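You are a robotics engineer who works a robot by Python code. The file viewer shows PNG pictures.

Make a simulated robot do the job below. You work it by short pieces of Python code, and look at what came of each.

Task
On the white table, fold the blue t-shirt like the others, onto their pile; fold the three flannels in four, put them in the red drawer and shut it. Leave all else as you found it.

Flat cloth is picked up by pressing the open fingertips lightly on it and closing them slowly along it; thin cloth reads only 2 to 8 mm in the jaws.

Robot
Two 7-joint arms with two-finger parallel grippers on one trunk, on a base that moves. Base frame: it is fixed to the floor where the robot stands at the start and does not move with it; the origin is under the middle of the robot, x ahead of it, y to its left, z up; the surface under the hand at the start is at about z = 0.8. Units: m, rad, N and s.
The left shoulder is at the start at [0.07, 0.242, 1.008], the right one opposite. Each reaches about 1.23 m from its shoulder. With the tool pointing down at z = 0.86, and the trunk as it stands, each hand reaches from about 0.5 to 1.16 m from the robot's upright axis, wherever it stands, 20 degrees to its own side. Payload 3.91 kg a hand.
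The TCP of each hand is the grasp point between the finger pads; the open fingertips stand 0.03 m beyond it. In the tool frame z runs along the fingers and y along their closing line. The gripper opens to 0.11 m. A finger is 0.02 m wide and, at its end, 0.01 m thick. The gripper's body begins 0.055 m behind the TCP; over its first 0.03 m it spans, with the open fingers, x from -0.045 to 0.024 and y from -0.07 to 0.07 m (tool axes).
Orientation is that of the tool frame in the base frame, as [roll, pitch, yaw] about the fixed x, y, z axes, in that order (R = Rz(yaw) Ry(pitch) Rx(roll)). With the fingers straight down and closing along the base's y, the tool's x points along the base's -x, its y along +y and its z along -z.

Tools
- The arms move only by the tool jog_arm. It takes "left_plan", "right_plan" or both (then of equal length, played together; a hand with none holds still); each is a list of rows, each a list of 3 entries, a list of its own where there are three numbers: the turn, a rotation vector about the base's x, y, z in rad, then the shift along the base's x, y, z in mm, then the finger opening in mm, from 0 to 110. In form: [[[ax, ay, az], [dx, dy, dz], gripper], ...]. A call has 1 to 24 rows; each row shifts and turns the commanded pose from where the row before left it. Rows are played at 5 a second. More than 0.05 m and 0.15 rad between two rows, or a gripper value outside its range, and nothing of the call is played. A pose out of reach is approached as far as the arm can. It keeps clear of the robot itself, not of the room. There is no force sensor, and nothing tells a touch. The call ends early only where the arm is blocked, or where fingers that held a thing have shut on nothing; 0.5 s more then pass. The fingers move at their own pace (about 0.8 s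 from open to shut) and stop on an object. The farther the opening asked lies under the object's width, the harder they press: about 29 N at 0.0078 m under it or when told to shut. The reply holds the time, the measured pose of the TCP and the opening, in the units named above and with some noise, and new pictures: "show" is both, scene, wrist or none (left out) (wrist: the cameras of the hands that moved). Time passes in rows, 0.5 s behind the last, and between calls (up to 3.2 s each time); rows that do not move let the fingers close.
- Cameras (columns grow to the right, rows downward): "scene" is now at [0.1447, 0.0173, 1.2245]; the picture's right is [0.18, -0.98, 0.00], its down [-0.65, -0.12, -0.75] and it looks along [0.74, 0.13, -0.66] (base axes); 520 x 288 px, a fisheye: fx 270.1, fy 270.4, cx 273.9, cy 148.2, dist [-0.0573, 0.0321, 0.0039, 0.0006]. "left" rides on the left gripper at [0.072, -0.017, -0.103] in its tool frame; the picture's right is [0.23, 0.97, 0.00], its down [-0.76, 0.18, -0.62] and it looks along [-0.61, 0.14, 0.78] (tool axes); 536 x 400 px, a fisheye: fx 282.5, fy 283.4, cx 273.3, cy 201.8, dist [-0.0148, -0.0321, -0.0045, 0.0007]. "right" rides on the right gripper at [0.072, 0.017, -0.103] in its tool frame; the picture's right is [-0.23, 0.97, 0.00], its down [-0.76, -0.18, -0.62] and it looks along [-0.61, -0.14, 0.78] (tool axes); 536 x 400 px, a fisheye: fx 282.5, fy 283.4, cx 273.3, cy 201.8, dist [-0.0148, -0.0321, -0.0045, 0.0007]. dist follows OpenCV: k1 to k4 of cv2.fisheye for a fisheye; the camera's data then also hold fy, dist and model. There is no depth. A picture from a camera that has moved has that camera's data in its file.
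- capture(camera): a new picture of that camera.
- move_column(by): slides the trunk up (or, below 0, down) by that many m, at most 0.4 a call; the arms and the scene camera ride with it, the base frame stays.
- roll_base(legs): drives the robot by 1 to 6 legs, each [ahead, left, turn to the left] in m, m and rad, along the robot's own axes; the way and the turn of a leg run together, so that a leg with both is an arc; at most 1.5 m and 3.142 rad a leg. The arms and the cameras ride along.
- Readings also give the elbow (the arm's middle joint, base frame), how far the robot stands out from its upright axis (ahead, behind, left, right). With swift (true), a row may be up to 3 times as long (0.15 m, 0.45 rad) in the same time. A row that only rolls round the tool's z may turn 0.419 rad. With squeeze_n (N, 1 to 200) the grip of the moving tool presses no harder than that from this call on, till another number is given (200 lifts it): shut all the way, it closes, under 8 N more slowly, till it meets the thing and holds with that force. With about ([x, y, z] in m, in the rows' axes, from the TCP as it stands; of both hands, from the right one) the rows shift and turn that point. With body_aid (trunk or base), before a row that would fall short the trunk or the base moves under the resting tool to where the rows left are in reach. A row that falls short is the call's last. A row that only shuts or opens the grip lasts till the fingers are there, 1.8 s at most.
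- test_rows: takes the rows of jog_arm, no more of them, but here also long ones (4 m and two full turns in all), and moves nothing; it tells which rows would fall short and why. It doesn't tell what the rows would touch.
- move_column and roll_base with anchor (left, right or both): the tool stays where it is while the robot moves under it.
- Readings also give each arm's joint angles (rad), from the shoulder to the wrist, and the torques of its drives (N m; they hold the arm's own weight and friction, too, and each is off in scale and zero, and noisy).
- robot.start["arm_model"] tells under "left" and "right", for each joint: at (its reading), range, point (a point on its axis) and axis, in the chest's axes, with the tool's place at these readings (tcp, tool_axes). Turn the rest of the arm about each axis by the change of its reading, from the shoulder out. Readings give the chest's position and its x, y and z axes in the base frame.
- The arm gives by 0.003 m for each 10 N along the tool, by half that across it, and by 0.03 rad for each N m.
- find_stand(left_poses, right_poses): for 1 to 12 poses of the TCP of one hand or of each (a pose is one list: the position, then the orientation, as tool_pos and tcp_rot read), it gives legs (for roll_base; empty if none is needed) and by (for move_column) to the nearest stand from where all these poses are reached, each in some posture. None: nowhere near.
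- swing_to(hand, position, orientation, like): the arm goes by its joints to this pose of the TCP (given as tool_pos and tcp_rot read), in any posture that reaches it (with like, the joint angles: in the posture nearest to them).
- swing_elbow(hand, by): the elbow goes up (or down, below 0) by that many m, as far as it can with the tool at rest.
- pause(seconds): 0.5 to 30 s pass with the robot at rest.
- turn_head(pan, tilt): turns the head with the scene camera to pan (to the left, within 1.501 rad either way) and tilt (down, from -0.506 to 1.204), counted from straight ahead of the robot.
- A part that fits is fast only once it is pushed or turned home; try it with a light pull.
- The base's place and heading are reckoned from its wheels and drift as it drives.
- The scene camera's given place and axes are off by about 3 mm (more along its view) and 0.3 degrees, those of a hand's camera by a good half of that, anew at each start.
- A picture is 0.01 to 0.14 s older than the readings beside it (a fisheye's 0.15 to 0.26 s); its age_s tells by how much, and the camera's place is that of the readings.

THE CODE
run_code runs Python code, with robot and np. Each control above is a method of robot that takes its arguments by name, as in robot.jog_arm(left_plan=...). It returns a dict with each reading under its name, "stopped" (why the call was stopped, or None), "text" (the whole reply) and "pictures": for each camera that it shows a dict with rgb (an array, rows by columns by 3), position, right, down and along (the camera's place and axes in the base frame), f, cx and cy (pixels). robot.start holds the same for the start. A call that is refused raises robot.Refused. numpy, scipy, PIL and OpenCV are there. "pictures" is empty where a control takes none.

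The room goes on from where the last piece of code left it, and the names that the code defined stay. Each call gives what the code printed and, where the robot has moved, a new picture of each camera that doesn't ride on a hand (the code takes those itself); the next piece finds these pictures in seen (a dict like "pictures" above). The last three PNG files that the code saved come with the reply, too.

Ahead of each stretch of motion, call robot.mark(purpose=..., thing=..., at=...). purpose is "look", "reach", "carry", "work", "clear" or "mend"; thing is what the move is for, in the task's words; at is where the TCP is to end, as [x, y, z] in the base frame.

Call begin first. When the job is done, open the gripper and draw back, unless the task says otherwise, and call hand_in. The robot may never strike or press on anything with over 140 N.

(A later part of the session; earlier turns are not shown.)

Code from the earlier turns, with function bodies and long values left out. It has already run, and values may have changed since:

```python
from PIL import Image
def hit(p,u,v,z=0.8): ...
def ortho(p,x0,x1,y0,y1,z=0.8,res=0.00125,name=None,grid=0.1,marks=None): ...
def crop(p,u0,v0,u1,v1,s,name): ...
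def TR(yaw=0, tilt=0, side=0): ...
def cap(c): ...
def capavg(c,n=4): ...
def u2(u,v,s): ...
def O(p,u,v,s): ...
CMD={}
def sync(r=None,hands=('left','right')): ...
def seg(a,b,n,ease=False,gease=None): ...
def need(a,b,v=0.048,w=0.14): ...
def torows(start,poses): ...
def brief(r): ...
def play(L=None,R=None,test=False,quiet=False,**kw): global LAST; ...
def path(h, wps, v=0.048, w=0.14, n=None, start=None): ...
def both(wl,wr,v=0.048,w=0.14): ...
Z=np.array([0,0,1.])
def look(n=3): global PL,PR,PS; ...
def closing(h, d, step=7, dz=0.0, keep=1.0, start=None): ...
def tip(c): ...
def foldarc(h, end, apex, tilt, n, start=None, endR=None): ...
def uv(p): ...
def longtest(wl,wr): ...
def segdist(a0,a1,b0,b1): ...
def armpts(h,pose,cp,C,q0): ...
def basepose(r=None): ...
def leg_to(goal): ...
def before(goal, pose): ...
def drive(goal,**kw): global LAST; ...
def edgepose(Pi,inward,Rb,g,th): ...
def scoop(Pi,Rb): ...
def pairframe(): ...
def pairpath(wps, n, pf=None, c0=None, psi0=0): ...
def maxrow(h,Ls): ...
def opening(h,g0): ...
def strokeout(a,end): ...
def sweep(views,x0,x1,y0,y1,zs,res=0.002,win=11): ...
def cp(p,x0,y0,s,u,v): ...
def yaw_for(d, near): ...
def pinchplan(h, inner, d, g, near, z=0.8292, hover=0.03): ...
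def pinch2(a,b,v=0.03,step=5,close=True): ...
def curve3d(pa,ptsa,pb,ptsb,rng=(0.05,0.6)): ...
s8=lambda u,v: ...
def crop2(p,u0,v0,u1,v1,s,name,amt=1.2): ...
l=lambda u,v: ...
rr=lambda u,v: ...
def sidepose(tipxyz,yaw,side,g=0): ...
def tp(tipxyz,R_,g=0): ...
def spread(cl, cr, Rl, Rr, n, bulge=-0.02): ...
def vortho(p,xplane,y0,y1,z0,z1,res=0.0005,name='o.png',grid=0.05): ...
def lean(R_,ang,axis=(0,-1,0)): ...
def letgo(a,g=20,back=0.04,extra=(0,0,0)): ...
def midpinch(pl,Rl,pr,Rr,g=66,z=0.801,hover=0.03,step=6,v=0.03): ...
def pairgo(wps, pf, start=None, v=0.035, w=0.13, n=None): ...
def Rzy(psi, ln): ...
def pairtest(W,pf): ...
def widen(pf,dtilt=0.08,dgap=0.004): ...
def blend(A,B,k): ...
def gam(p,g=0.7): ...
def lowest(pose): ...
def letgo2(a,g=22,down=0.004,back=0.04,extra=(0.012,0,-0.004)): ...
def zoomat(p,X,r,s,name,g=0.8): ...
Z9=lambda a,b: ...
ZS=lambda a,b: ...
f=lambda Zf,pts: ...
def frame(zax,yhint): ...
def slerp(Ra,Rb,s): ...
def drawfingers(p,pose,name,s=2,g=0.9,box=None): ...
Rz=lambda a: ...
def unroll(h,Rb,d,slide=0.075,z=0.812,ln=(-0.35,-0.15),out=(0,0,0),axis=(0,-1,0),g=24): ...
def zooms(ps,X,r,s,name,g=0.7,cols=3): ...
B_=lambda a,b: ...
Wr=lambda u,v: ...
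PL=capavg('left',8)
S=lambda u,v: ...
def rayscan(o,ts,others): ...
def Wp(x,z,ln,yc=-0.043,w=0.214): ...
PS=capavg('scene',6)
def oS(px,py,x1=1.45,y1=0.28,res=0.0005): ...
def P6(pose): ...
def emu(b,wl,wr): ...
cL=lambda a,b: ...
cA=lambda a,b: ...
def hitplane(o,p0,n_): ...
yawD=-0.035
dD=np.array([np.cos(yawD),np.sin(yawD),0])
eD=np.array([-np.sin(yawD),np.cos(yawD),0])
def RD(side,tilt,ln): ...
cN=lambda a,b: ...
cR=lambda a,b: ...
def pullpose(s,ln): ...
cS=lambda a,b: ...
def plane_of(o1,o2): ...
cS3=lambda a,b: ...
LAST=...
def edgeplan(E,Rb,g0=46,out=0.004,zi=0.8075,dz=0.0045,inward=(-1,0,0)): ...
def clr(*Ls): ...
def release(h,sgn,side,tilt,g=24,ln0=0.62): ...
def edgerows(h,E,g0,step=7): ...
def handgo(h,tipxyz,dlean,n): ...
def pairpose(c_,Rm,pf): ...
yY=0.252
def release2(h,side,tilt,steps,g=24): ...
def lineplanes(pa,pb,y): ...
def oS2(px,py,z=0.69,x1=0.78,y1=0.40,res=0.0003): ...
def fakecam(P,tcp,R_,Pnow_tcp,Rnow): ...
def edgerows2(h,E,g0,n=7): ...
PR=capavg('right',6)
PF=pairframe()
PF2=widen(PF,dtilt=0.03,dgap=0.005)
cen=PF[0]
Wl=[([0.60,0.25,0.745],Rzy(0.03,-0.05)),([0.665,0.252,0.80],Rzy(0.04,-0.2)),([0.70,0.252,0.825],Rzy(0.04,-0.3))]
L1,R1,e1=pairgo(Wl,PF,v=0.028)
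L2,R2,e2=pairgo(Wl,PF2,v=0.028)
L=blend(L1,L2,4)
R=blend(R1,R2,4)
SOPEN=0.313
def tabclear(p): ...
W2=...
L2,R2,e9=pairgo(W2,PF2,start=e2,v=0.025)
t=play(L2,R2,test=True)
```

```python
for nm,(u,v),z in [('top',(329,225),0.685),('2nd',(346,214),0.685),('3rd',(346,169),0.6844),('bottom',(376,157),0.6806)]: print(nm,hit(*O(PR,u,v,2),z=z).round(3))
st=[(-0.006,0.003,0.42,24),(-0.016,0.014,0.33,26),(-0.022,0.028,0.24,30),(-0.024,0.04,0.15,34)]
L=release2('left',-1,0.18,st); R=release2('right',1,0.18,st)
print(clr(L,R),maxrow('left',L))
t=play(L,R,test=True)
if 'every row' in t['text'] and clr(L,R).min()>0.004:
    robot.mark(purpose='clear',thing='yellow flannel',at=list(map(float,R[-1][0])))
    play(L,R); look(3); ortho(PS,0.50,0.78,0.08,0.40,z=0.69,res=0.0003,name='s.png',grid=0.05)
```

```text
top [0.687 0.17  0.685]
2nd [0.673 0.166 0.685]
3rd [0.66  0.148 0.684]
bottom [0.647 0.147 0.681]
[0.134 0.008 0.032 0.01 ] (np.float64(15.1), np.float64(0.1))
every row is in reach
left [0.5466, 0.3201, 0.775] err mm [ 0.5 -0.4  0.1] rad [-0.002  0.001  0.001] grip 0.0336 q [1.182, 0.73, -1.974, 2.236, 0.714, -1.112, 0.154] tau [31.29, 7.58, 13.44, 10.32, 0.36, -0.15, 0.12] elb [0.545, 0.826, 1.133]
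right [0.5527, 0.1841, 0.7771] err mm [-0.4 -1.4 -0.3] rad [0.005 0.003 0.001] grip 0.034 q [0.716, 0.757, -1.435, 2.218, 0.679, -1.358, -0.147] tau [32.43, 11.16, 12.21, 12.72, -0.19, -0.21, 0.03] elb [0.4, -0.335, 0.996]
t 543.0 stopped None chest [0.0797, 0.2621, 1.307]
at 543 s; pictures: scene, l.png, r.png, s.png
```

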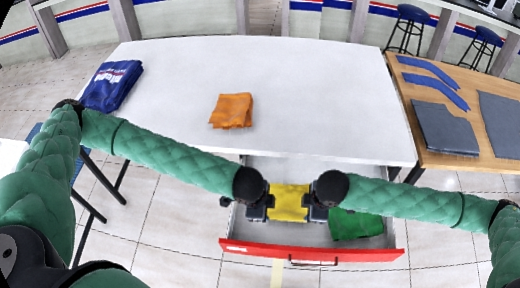

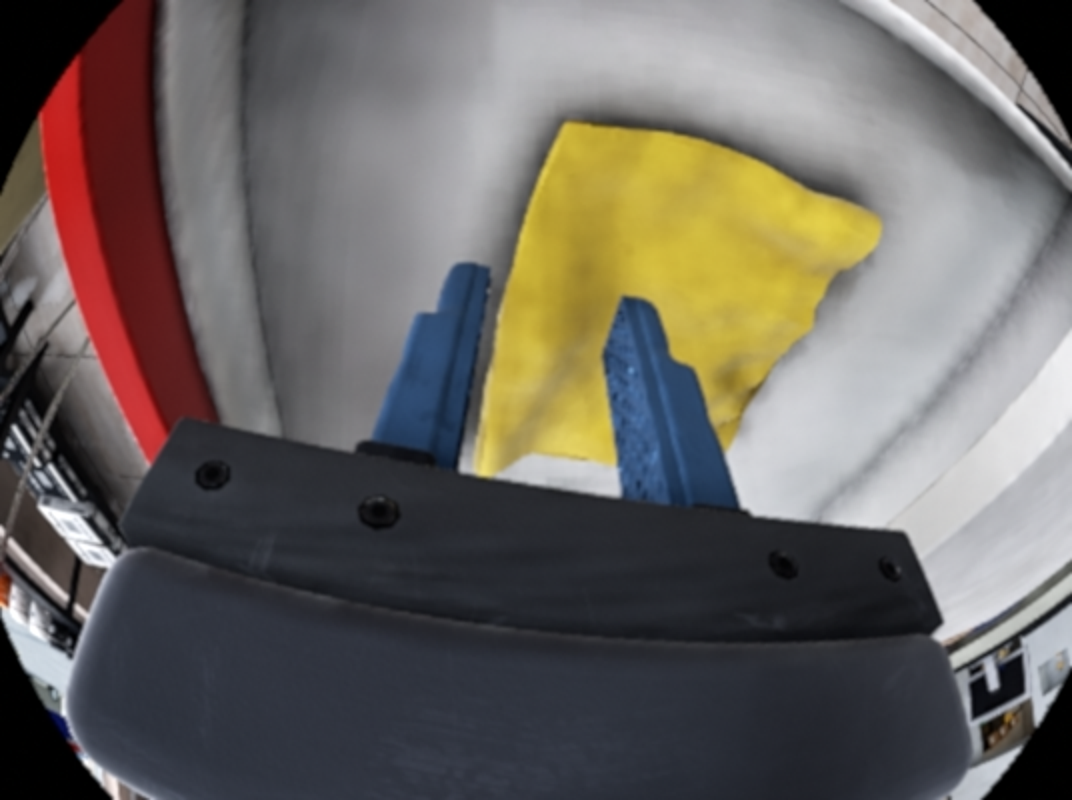

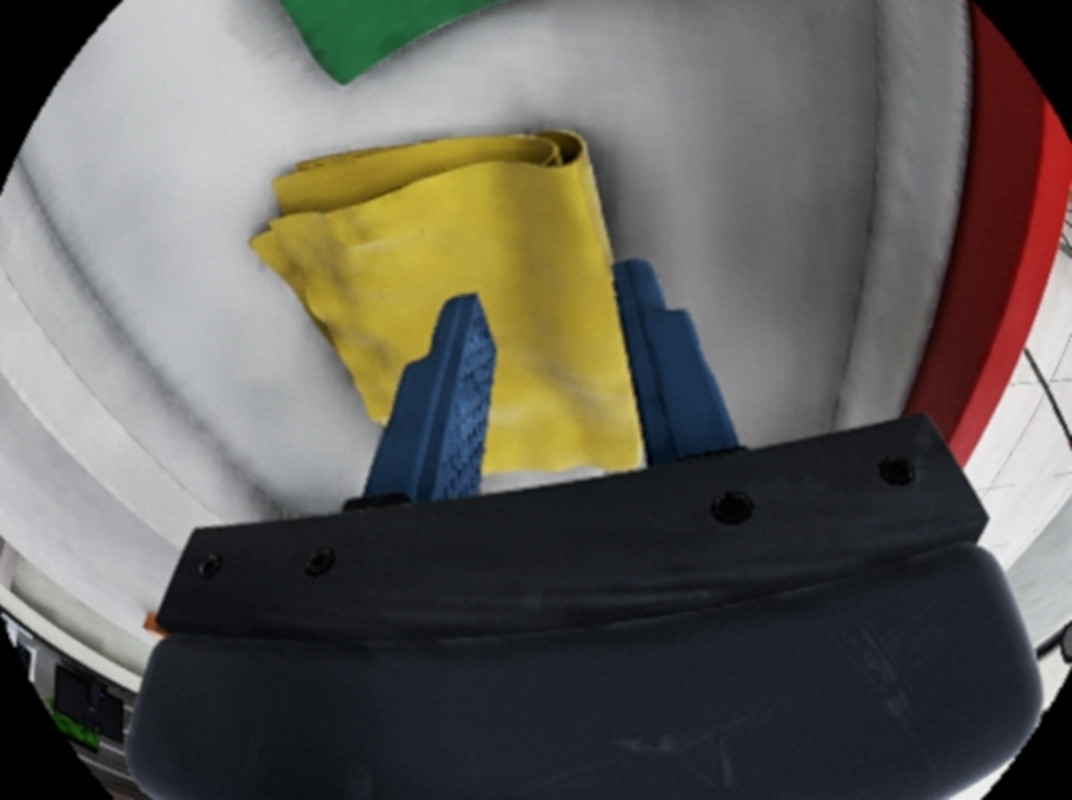

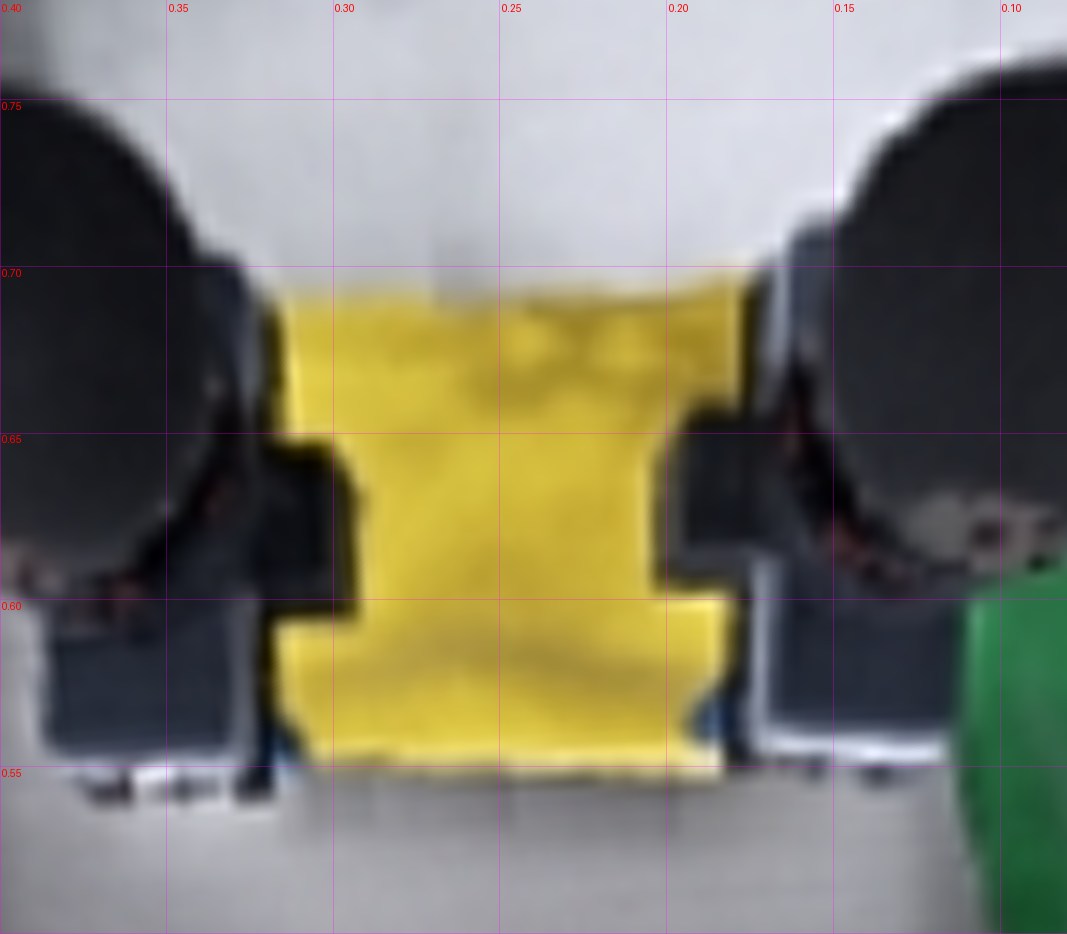

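```python
Rl_=RD(-1,0.17,0.3); Rr_=RD(1,0.17,0.3)
wl=[tp([0.592,0.303,0.72],Rl_,4),tp([0.60,0.30,0.6925],Rl_,0)]; wr=[tp([0.592,0.192,0.72],Rr_,4),tp([0.60,0.195,0.6925],Rr_,0)]
L=seg(CMD['left'],wl[0],3)+seg(wl[0],wl[1],3,ease=True); R=seg(CMD['right'],wr[0],3)+seg(wr[0],wr[1],3,ease=True)
for P_ in (L,R):
    for i,g in enumerate([18,0,0,0,0,0]): P_[i][2]=g
print(clr(L,R),lowest(L[-1]))
t=play(L,R,test=True)
if 'every row' in t['text']:
    robot.mark(purpose='reach',thing='folded yellow flannel',at=list(map(float,R[-1][0])))
    play(L,R); look(2)
```

```text
[0.101 0.044 0.04  0.008] (np.float64(0.748), np.float64(0.6879))
every row is in reach
left [0.5913, 0.3053, 0.7208] err mm [-0.1 -0.1  0.1] rad [-0.004  0.001 -0.001] grip 0.0 q [1.122, 0.67, -1.986, 2.107, 0.513, -1.08, 0.192] tau [32.46, 8.01, 13.39, 10.15, 0.48, -0.14, 0.08] elb [0.551, 0.8, 1.101]
right [0.5914, 0.1883, 0.7199] err mm [ 0.3 -1.9 -0.8] rad [0.007 0.003 0.004] grip 0.0 q [0.686, 0.723, -1.475, 2.1, 0.476, -1.251, -0.154] tau [33.78, 11.0, 11.04, 13.26, 0.11, -0.01, -0.21] elb [0.397, -0.32, 0.977]
t 545.3 stopped None chest [0.0796, 0.2621, 1.3067]
at 545 s; pictures: scene, l.png, r.png, s.png
```

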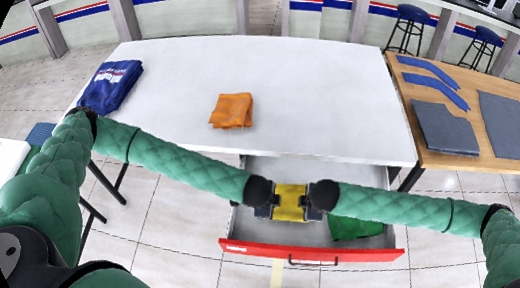

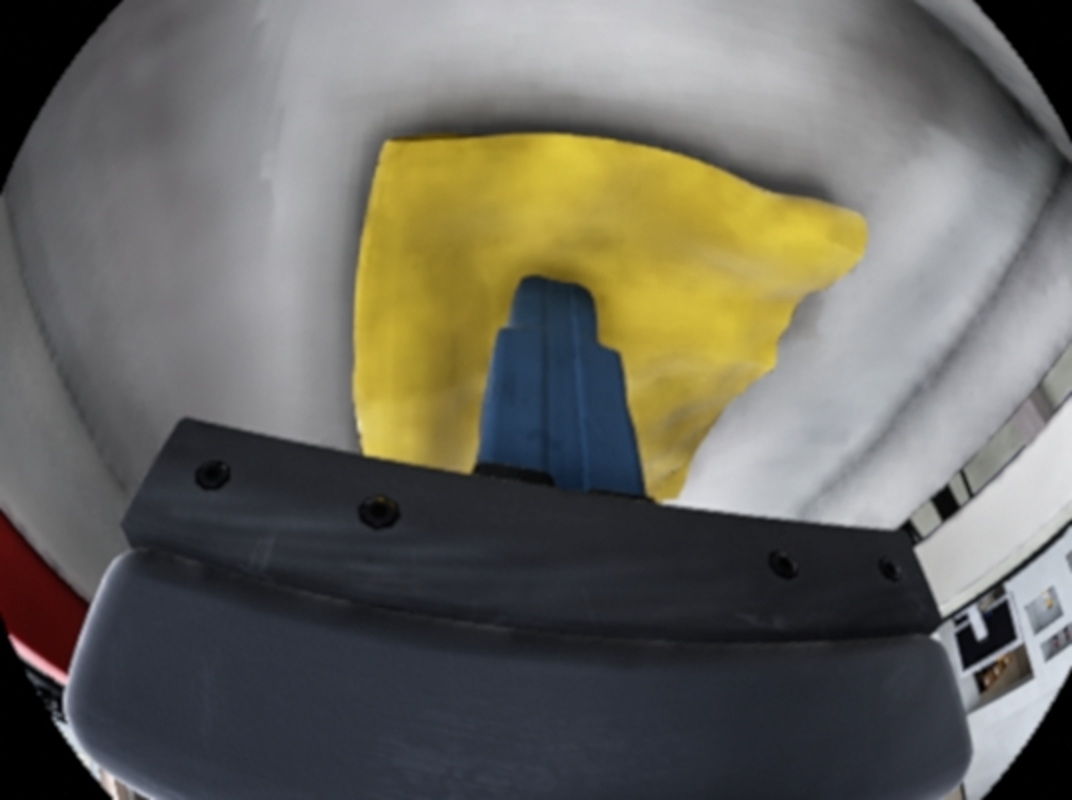

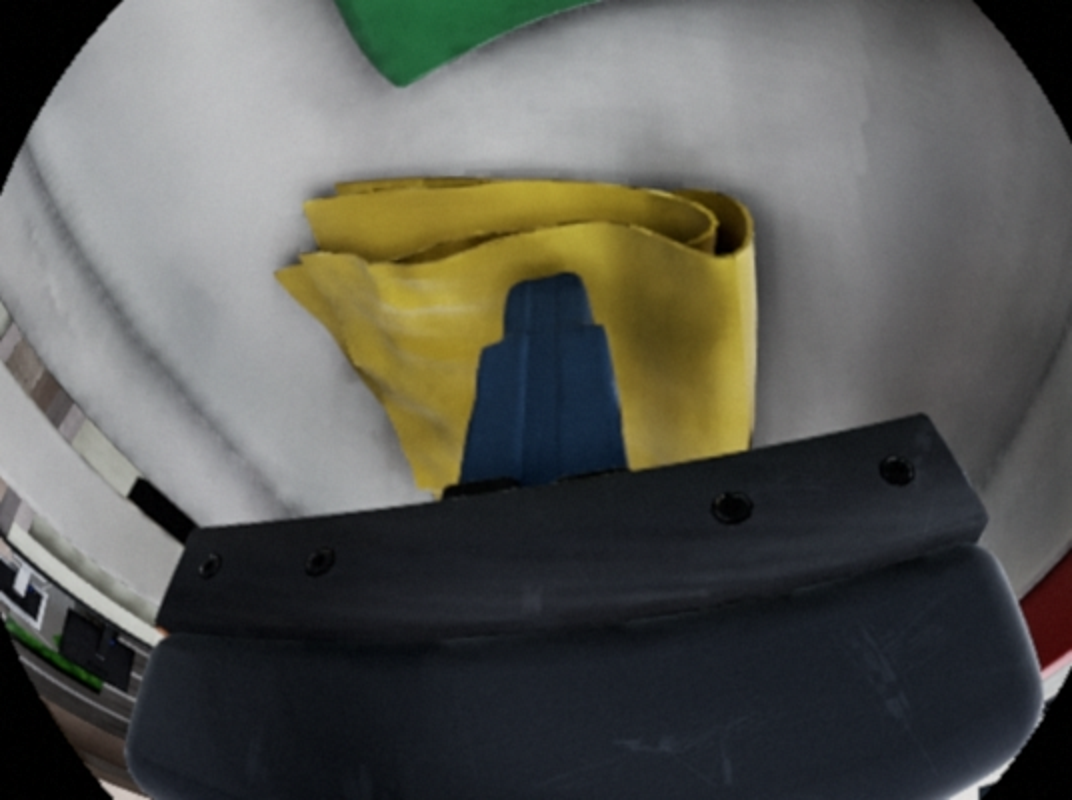

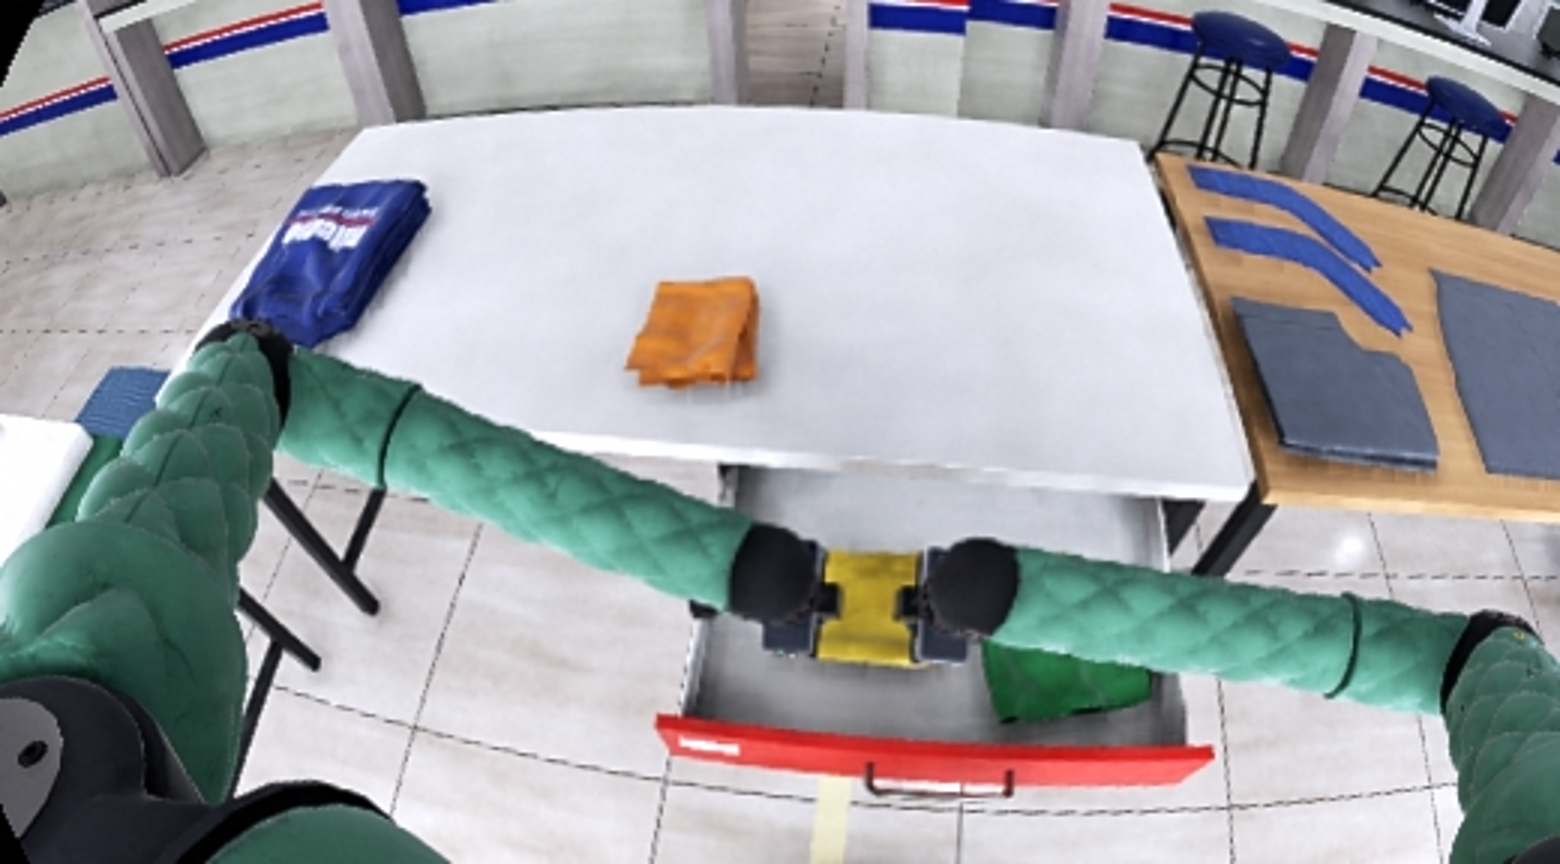

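```python
look(3)
brief(LAST)
print(dD,eD,yawD,SOPEN)
```

```text
left [0.5913, 0.3053, 0.7208] err mm [-0.1 -0.1  0.1] rad [-0.004  0.001 -0.001] grip 0.0 q [1.122, 0.67, -1.986, 2.107, 0.513, -1.08, 0.192] tau [32.46, 8.01, 13.39, 10.15, 0.48, -0.14, 0.08] elb [0.551, 0.8, 1.101]
right [0.5914, 0.1883, 0.7199] err mm [ 0.3 -1.9 -0.8] rad [0.007 0.003 0.004] grip 0.0 q [0.686, 0.723, -1.475, 2.1, 0.476, -1.251, -0.154] tau [33.78, 11.0, 11.04, 13.26, 0.11, -0.01, -0.21] elb [0.397, -0.32, 0.977]
t 545.3 stopped None chest [0.0796, 0.2621, 1.3067]
[ 0.99938756 -0.03499285  0.        ] [0.03499285 0.99938756 0.        ] -0.035 0.313
at 545 s; pictures: l.png, r.png, s.png
```

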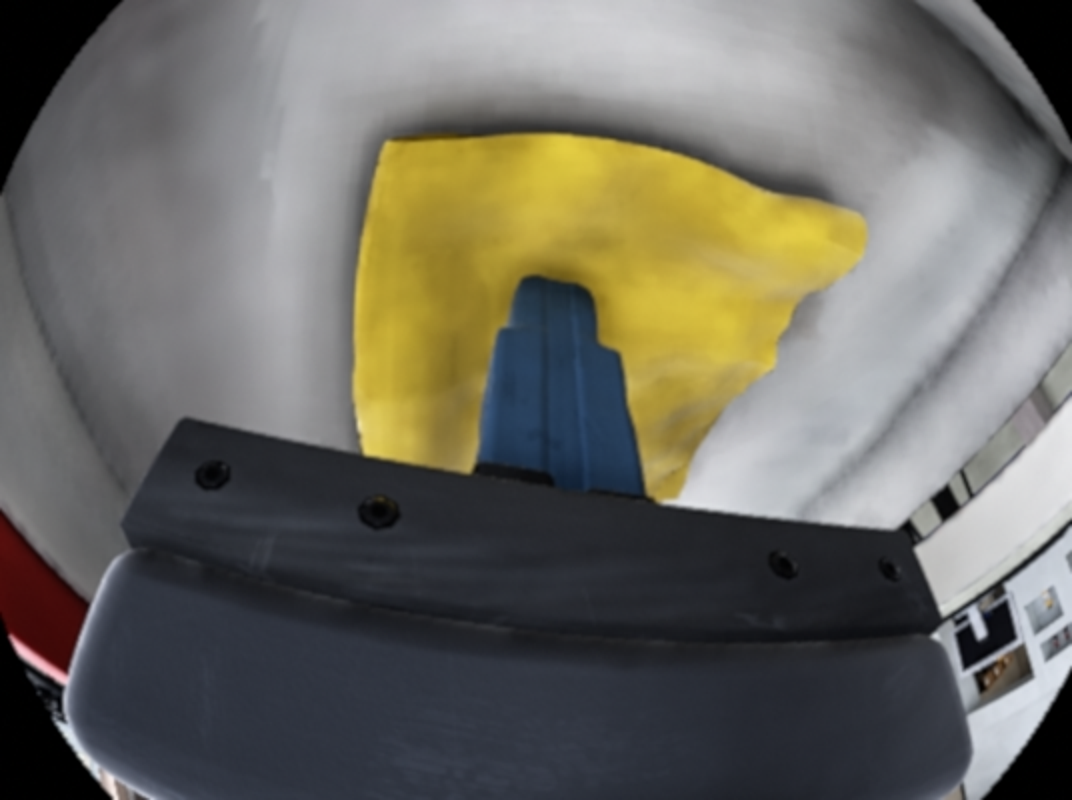

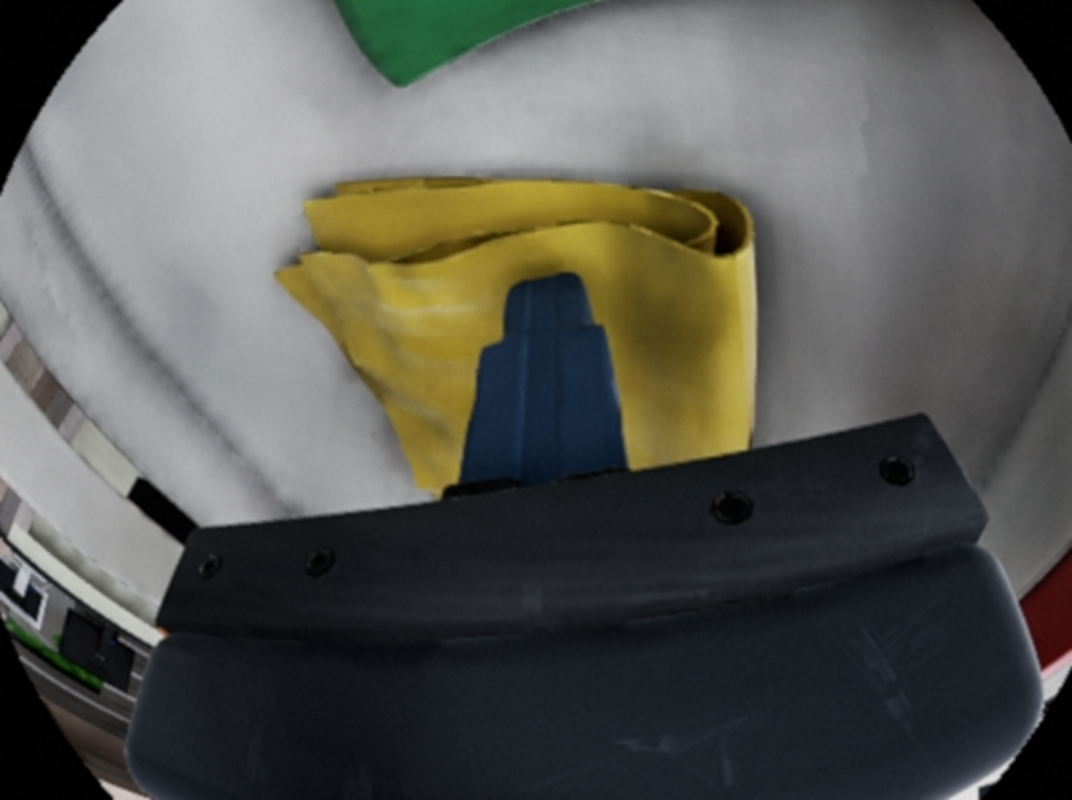

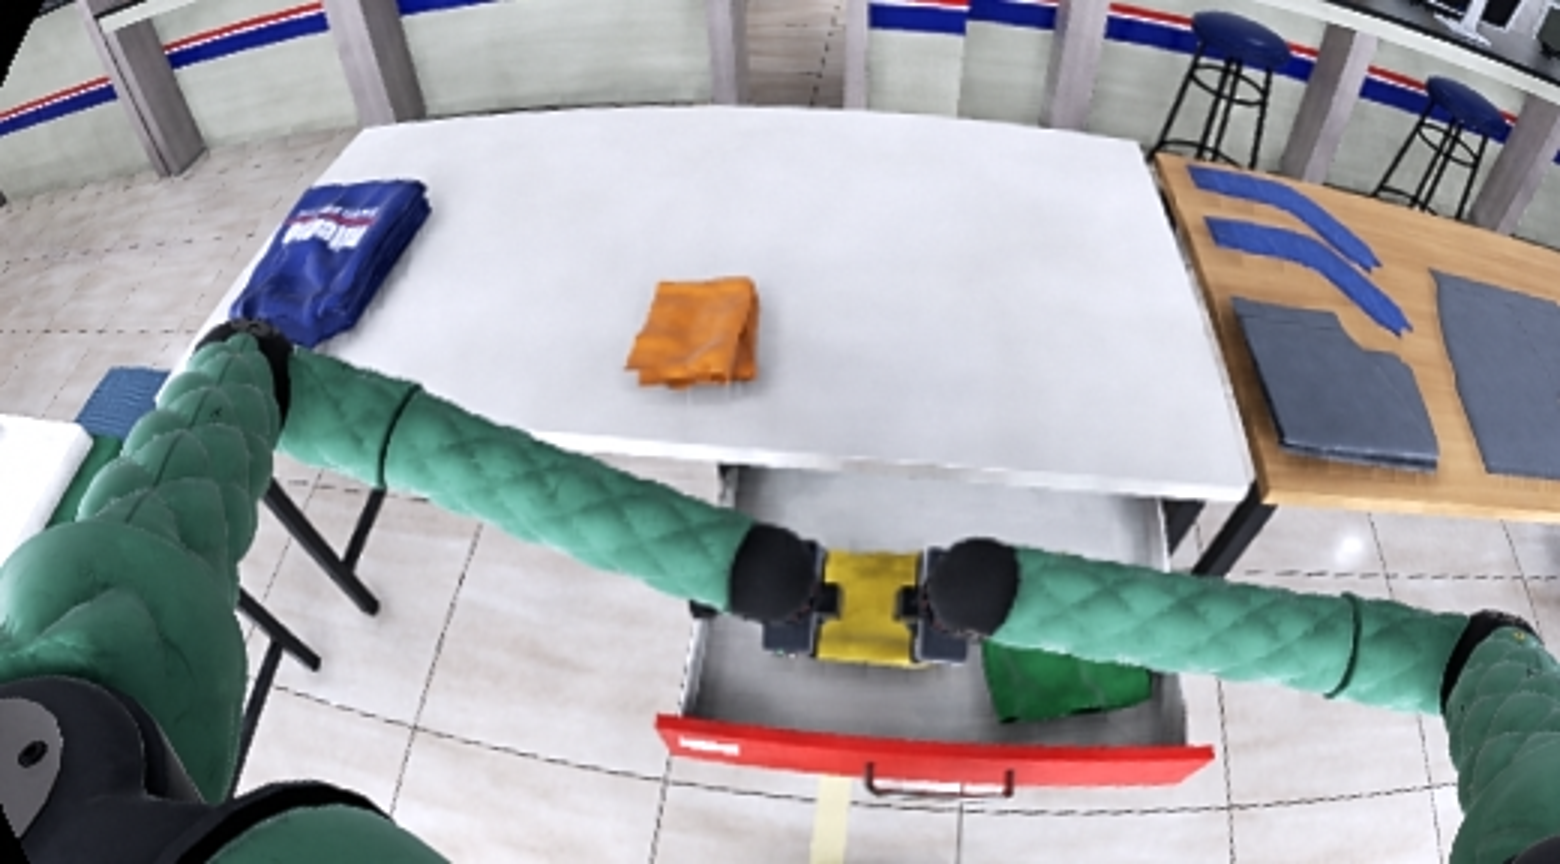

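```python
robot.mark(purpose="work",thing="yellow flannel",at=[0.70,0.17,0.72])
tl=tip(CMD['left']); tr=tip(CMD['right']); print(tl,tr)
def slidepose(dx,dy,dz,ln):
    return tp(tl+dD*dx+eD*dy+Z*dz,RD(-1,0.17,ln),0),tp(tr+dD*dx+eD*dy+Z*(dz+0.0003),RD(1,0.17,ln),0)
ps=[slidepose(*a) for a in [(0,0,-0.0015,0.3),(0.008,0,-0.0015,0.3),(0.02,0,-0.0015,0.31),(0.035,0,-0.0015,0.32)]]
L=[p[0] for p in ps]; R=[p[1] for p in ps]
print(clr(L,R))
for a in [(0.07,0,-0.0015,0.35),(0.11,-0.08,-0.0015,0.4),(0.11,-0.08,-0.0015,0.5)]:
    p=slidepose(*a); print(a,clr([p[0]],[p[1]]))
PL0,PR0,PS0=PL,PR,PS
r=play(L,R)
look(3)
```

```text
[0.6    0.3    0.6925] [0.6    0.195  0.6925]
[0.068 0.054 0.037 0.006]
(0.07, 0, -0.0015, 0.35) [0.036 0.115 0.034 0.006]
(0.11, -0.08, -0.0015, 0.4) [0.001 0.148 0.082 0.006]
(0.11, -0.08, -0.0015, 0.5) [0.011 0.137 0.08  0.005]
left [0.6259, 0.3034, 0.719] err mm [ 0.  -0.8 -0.1] rad [-0.001  0.002 -0.002] grip 0.0 q [1.138, 0.66, -1.969, 2.054, 0.538, -1.052, 0.155] tau [33.18, 7.14, 14.3, 9.68, 0.24, -0.23, 0.12] elb [0.557, 0.795, 1.106]
right [0.6257, 0.1877, 0.7188] err mm [ 0.2 -1.3 -0.6] rad [-0.    -0.     0.004] grip 0.0 q [0.71, 0.707, -1.459, 2.047, 0.492, -1.232, -0.187] tau [32.91, 10.06, 12.31, 11.8, -0.11, -0.21, -0.27] elb [0.409, -0.313, 0.98]
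t 546.6 stopped None chest [0.0803, 0.2621, 1.3067]
at 547 s; pictures: scene, l.png, r.png, s.png
```

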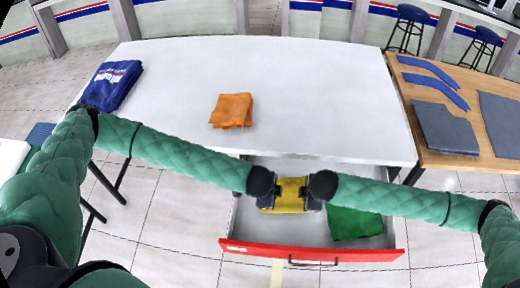

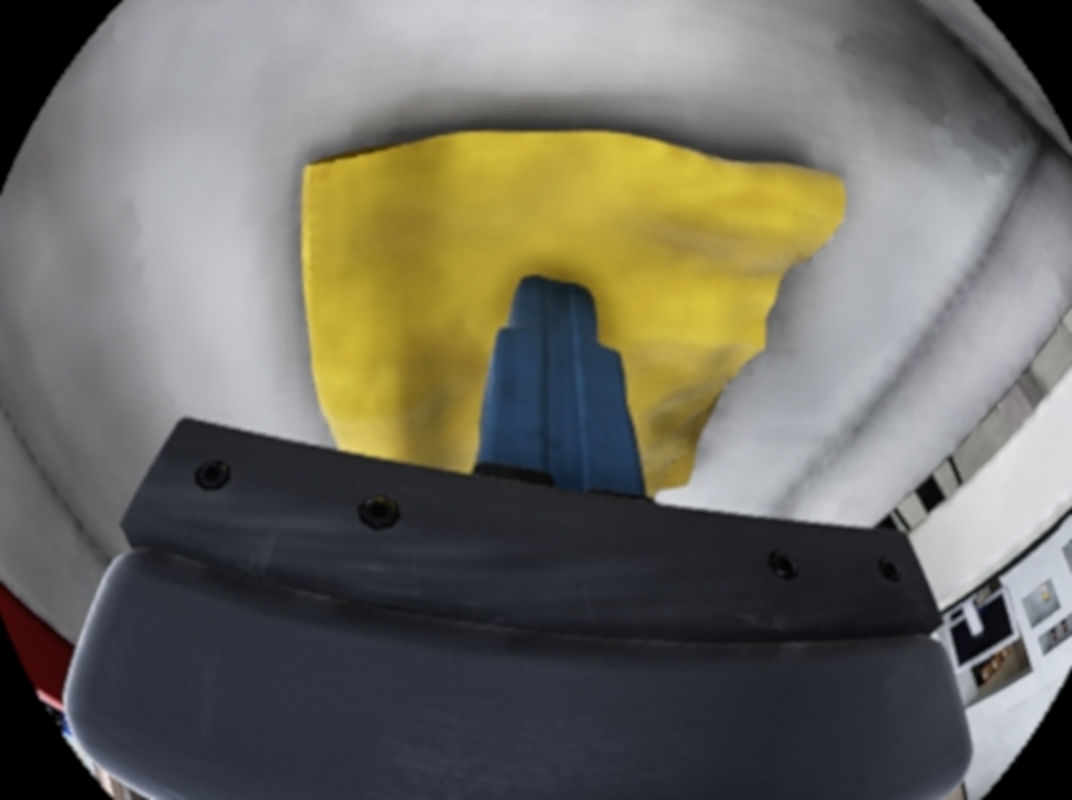

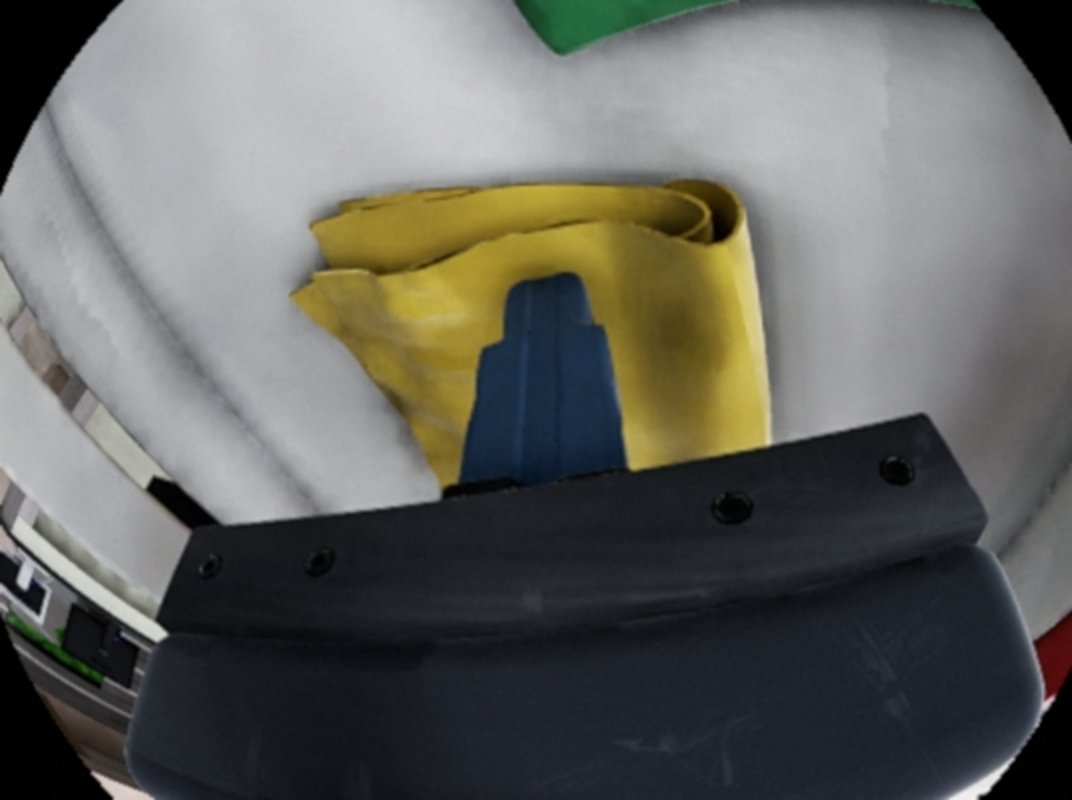

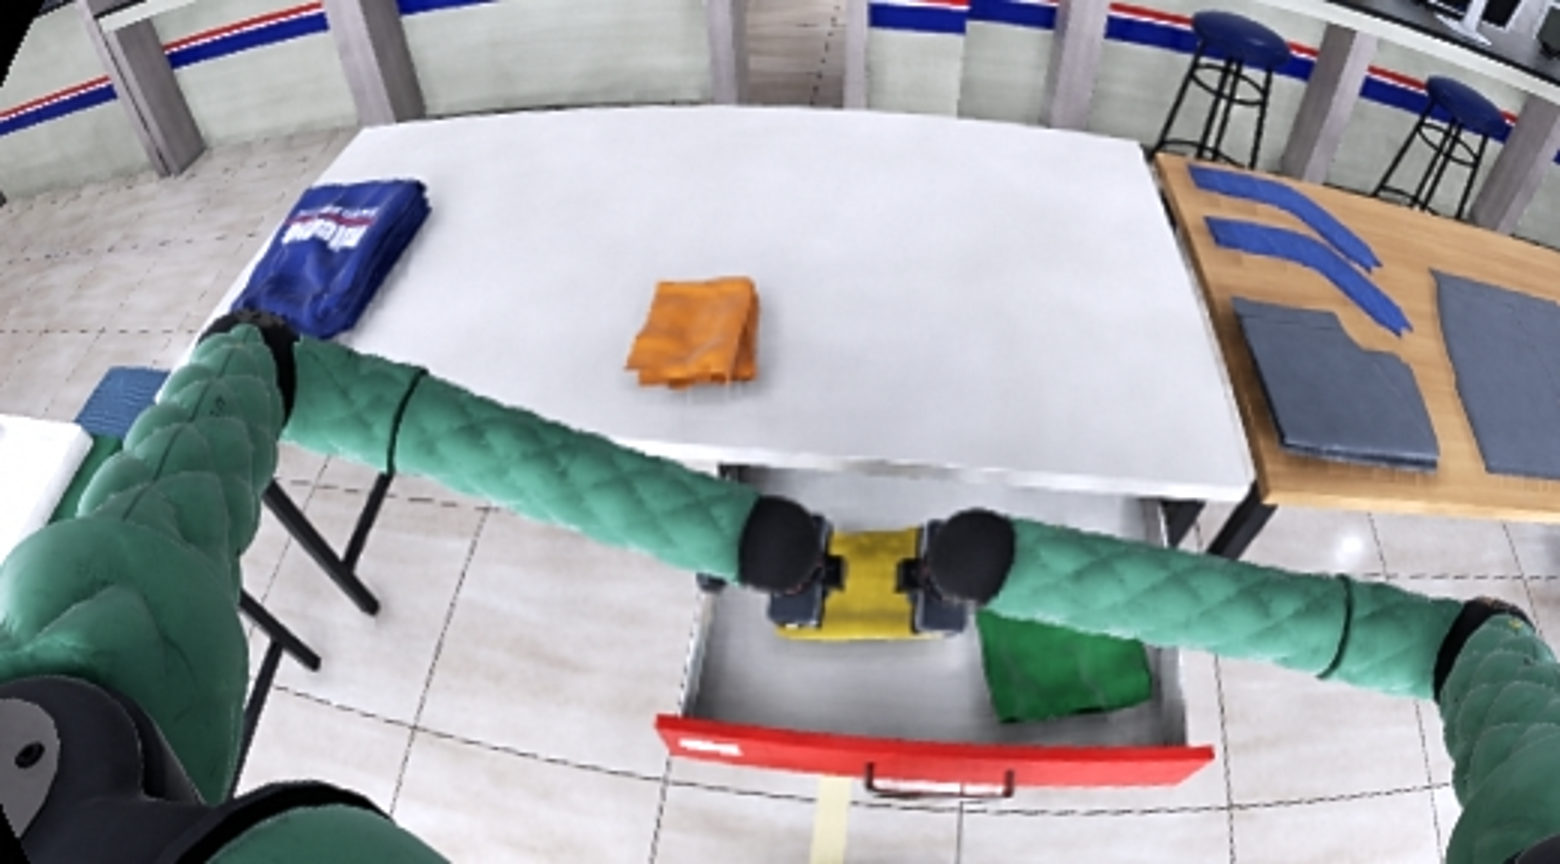

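```python
ims=[ortho(p,0.45,0.85,0.05,0.45,z=0.69,res=0.0008,grid=0.05) for p in (PL0,PR0,PL,PR)]
W=Image.new('RGB',(1000,1000))
for i,I in enumerate(ims): W.paste(I,((i%2)*500,(i//2)*500))
W.save('o.png')
```

```text
at 547 s; pictures: o.png
```

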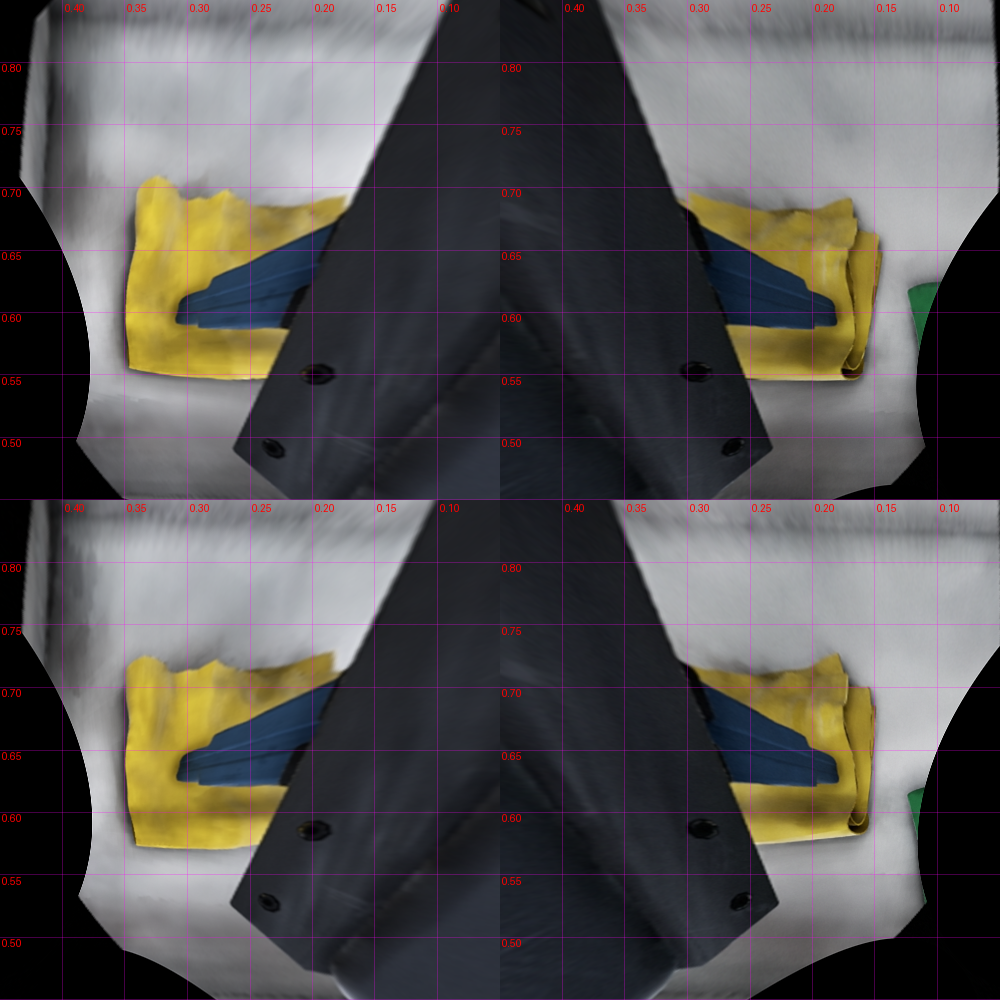

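```python
def lowtip(R_): return min((R_@np.array([x,y,0]))[2] for x in (-0.01,0.01) for y in (-0.01,0.01))
lz0=lowtip(RD(-1,0.17,0.32))
def slide2(dxl,dxr,dy,dzl,dzr,ln):
    Rl=RD(-1,0.17,ln);Rr=RD(1,0.17,ln); c=0.6*(lz0-lowtip(Rl))
    return tp(tl+dD*dxl+eD*dy+Z*(dzl+c),Rl,0),tp(tr+dD*dxr+eD*dy+Z*(dzr+c),Rr,0)
ps=[slide2(*a) for a in [(0.036,0.035,0,-0.0028,-0.0013,0.32),(0.048,0.044,0,-0.0028,-0.0013,0.34),(0.066,0.058,0,-0.0028,-0.0013,0.38),(0.083,0.073,0,-0.0028,-0.0013,0.42),(0.092,0.082,-0.003,-0.0028,-0.0013,0.45)]]
L=[p[0] for p in ps]; R=[p[1] for p in ps]
print(clr(L,R))
PL0,PR0,PS0=PL,PR,PS
r=play(L,R)
look(3)
ims=[ortho(p,0.45,0.85,0.05,0.45,z=0.69,res=0.0008,grid=0.05) for p in (PL,PR)]
W=Image.new('RGB',(1000,500))
for i,I in enumerate(ims): W.paste(I,((i%2)*500,(i//2)*500))
W.save('o.png')
crop(PL,0,0,536,400,2,'l.png');crop(PR,0,0,536,400,2,'r.png')
```

```text
[0.027 0.085 0.026 0.004]
left [0.6786, 0.2986, 0.7173] err mm [-0.6 -0.7  0.3] rad [ 0.005 -0.002 -0.002] grip 0.0 q [1.138, 0.639, -1.953, 1.983, 0.424, -1.037, 0.166] tau [34.63, 7.2, 14.17, 7.92, 0.41, -0.12, 0.01] elb [0.562, 0.785, 1.104]
right [0.6694, 0.1827, 0.7183] err mm [ 0.6 -1.8 -0.2] rad [0.004 0.    0.006] grip 0.0 q [0.724, 0.702, -1.459, 1.998, 0.379, -1.168, -0.183] tau [35.76, 9.7, 12.26, 12.66, -0.04, -0.18, -0.15] elb [0.415, -0.311, 0.983]
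t 548.3 stopped None chest [0.08, 0.262, 1.307]
at 548 s; pictures: scene, o.png, l.png, r.png
```

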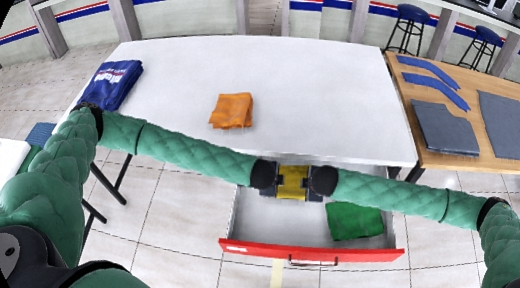

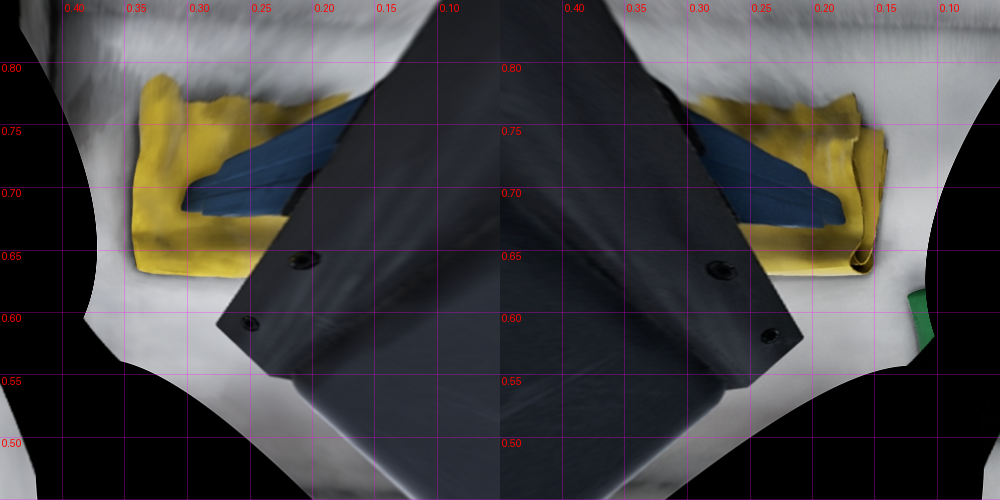

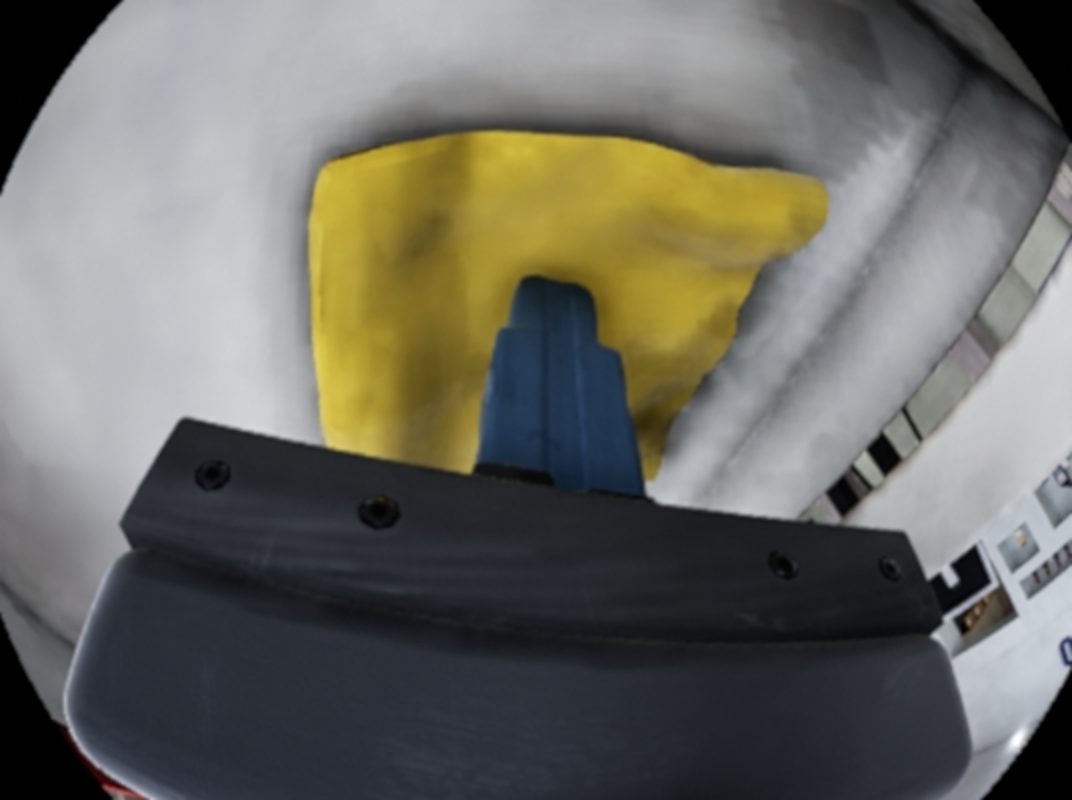

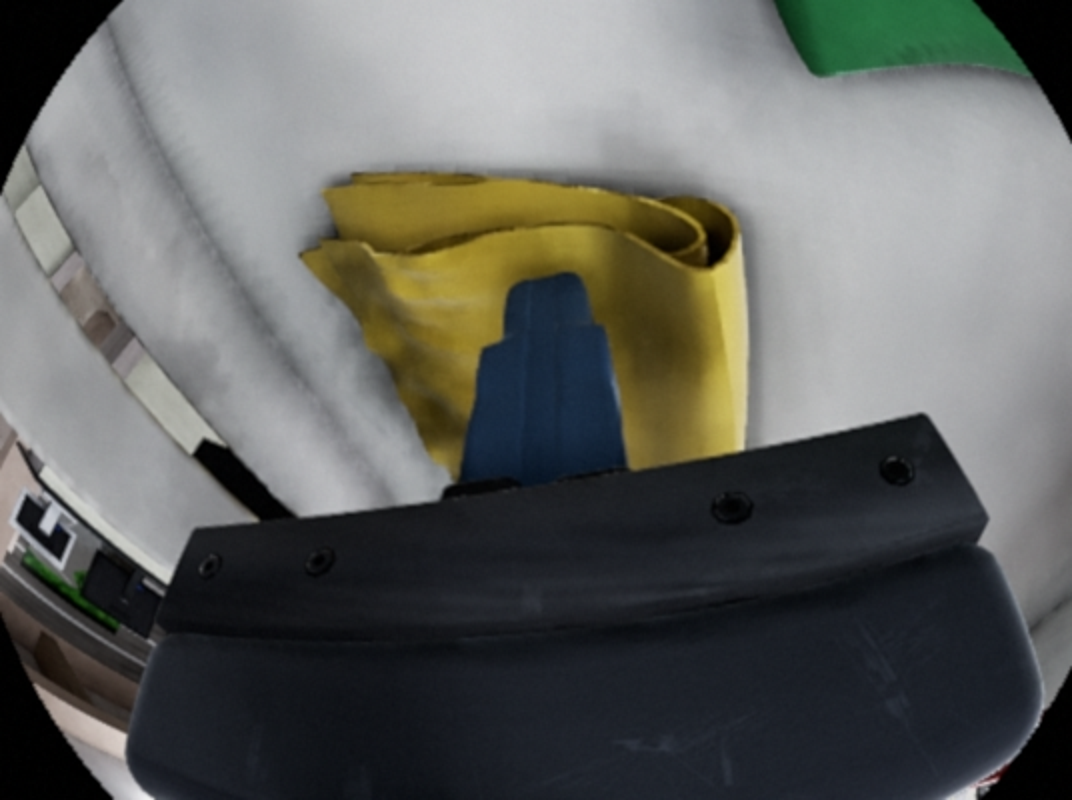

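```python
print(tip(CMD['left']),tip(CMD['right']),LAST['clock'])
ps=[slide2(*a) for a in [(0.099,0.089,-0.010,-0.0028,-0.0015,0.48),(0.105,0.096,-0.028,-0.0028,-0.0015,0.51),(0.108,0.099,-0.052,-0.0028,-0.0015,0.52),(0.109,0.100,-0.078,-0.0028,-0.0015,0.52),(0.109,0.100,-0.098,-0.0028,-0.0015,0.52),(0.109,0.100,-0.108,-0.0028,-0.0015,0.52)]]
L=[p[0] for p in ps]; R=[p[1] for p in ps]
print(clr(L,R))
t=play(L,R,test=True)
```

```text
[0.69183868 0.29378249 0.69037287] [0.6818448  0.18913242 0.69187287] 548.3
[0.018 0.122 0.025 0.004]
every row is in reach
at 548 s; pictures: scene
```

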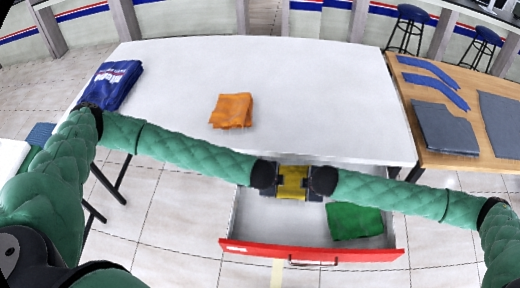

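```python
robot.mark(purpose="work",thing="yellow flannel",at=[0.69,0.075,0.72])
r=play(L,R)
look(3)
ims=[ortho(p,0.45,0.85,-0.05,0.35,z=0.69,res=0.0008,grid=0.05) for p in (PL,PR)]
W=Image.new('RGB',(1000,500))
for i,I in enumerate(ims): W.paste(I,((i%2)*500,(i//2)*500))
W.save('o.png')
crop(PL,0,0,536,400,2,'l.png');crop(PR,0,0,536,400,2,'r.png')
```

```text
left [0.6902, 0.1928, 0.7165] err mm [-0.4 -1.   0.1] rad [ 0.004  0.    -0.001] grip 0.0 q [1.112, 0.449, -1.918, 1.885, 0.384, -1.131, 0.227] tau [35.69, 2.8, 13.75, 8.47, 0.47, -0.12, 0.17] elb [0.597, 0.693, 1.073]
right [0.6817, 0.0763, 0.7176] err mm [ 0.4 -2.7 -0.1] rad [0.007 0.001 0.001] grip 0.0 q [0.712, 0.878, -1.445, 2.021, 0.347, -1.011, -0.216] tau [31.35, 17.08, 12.92, 11.39, -0.1, -0.21, -0.21] elb [0.368, -0.382, 1.027]
t 549.9 stopped None chest [0.0797, 0.2601, 1.3063]
at 550 s; pictures: scene, o.png, l.png, r.png
```

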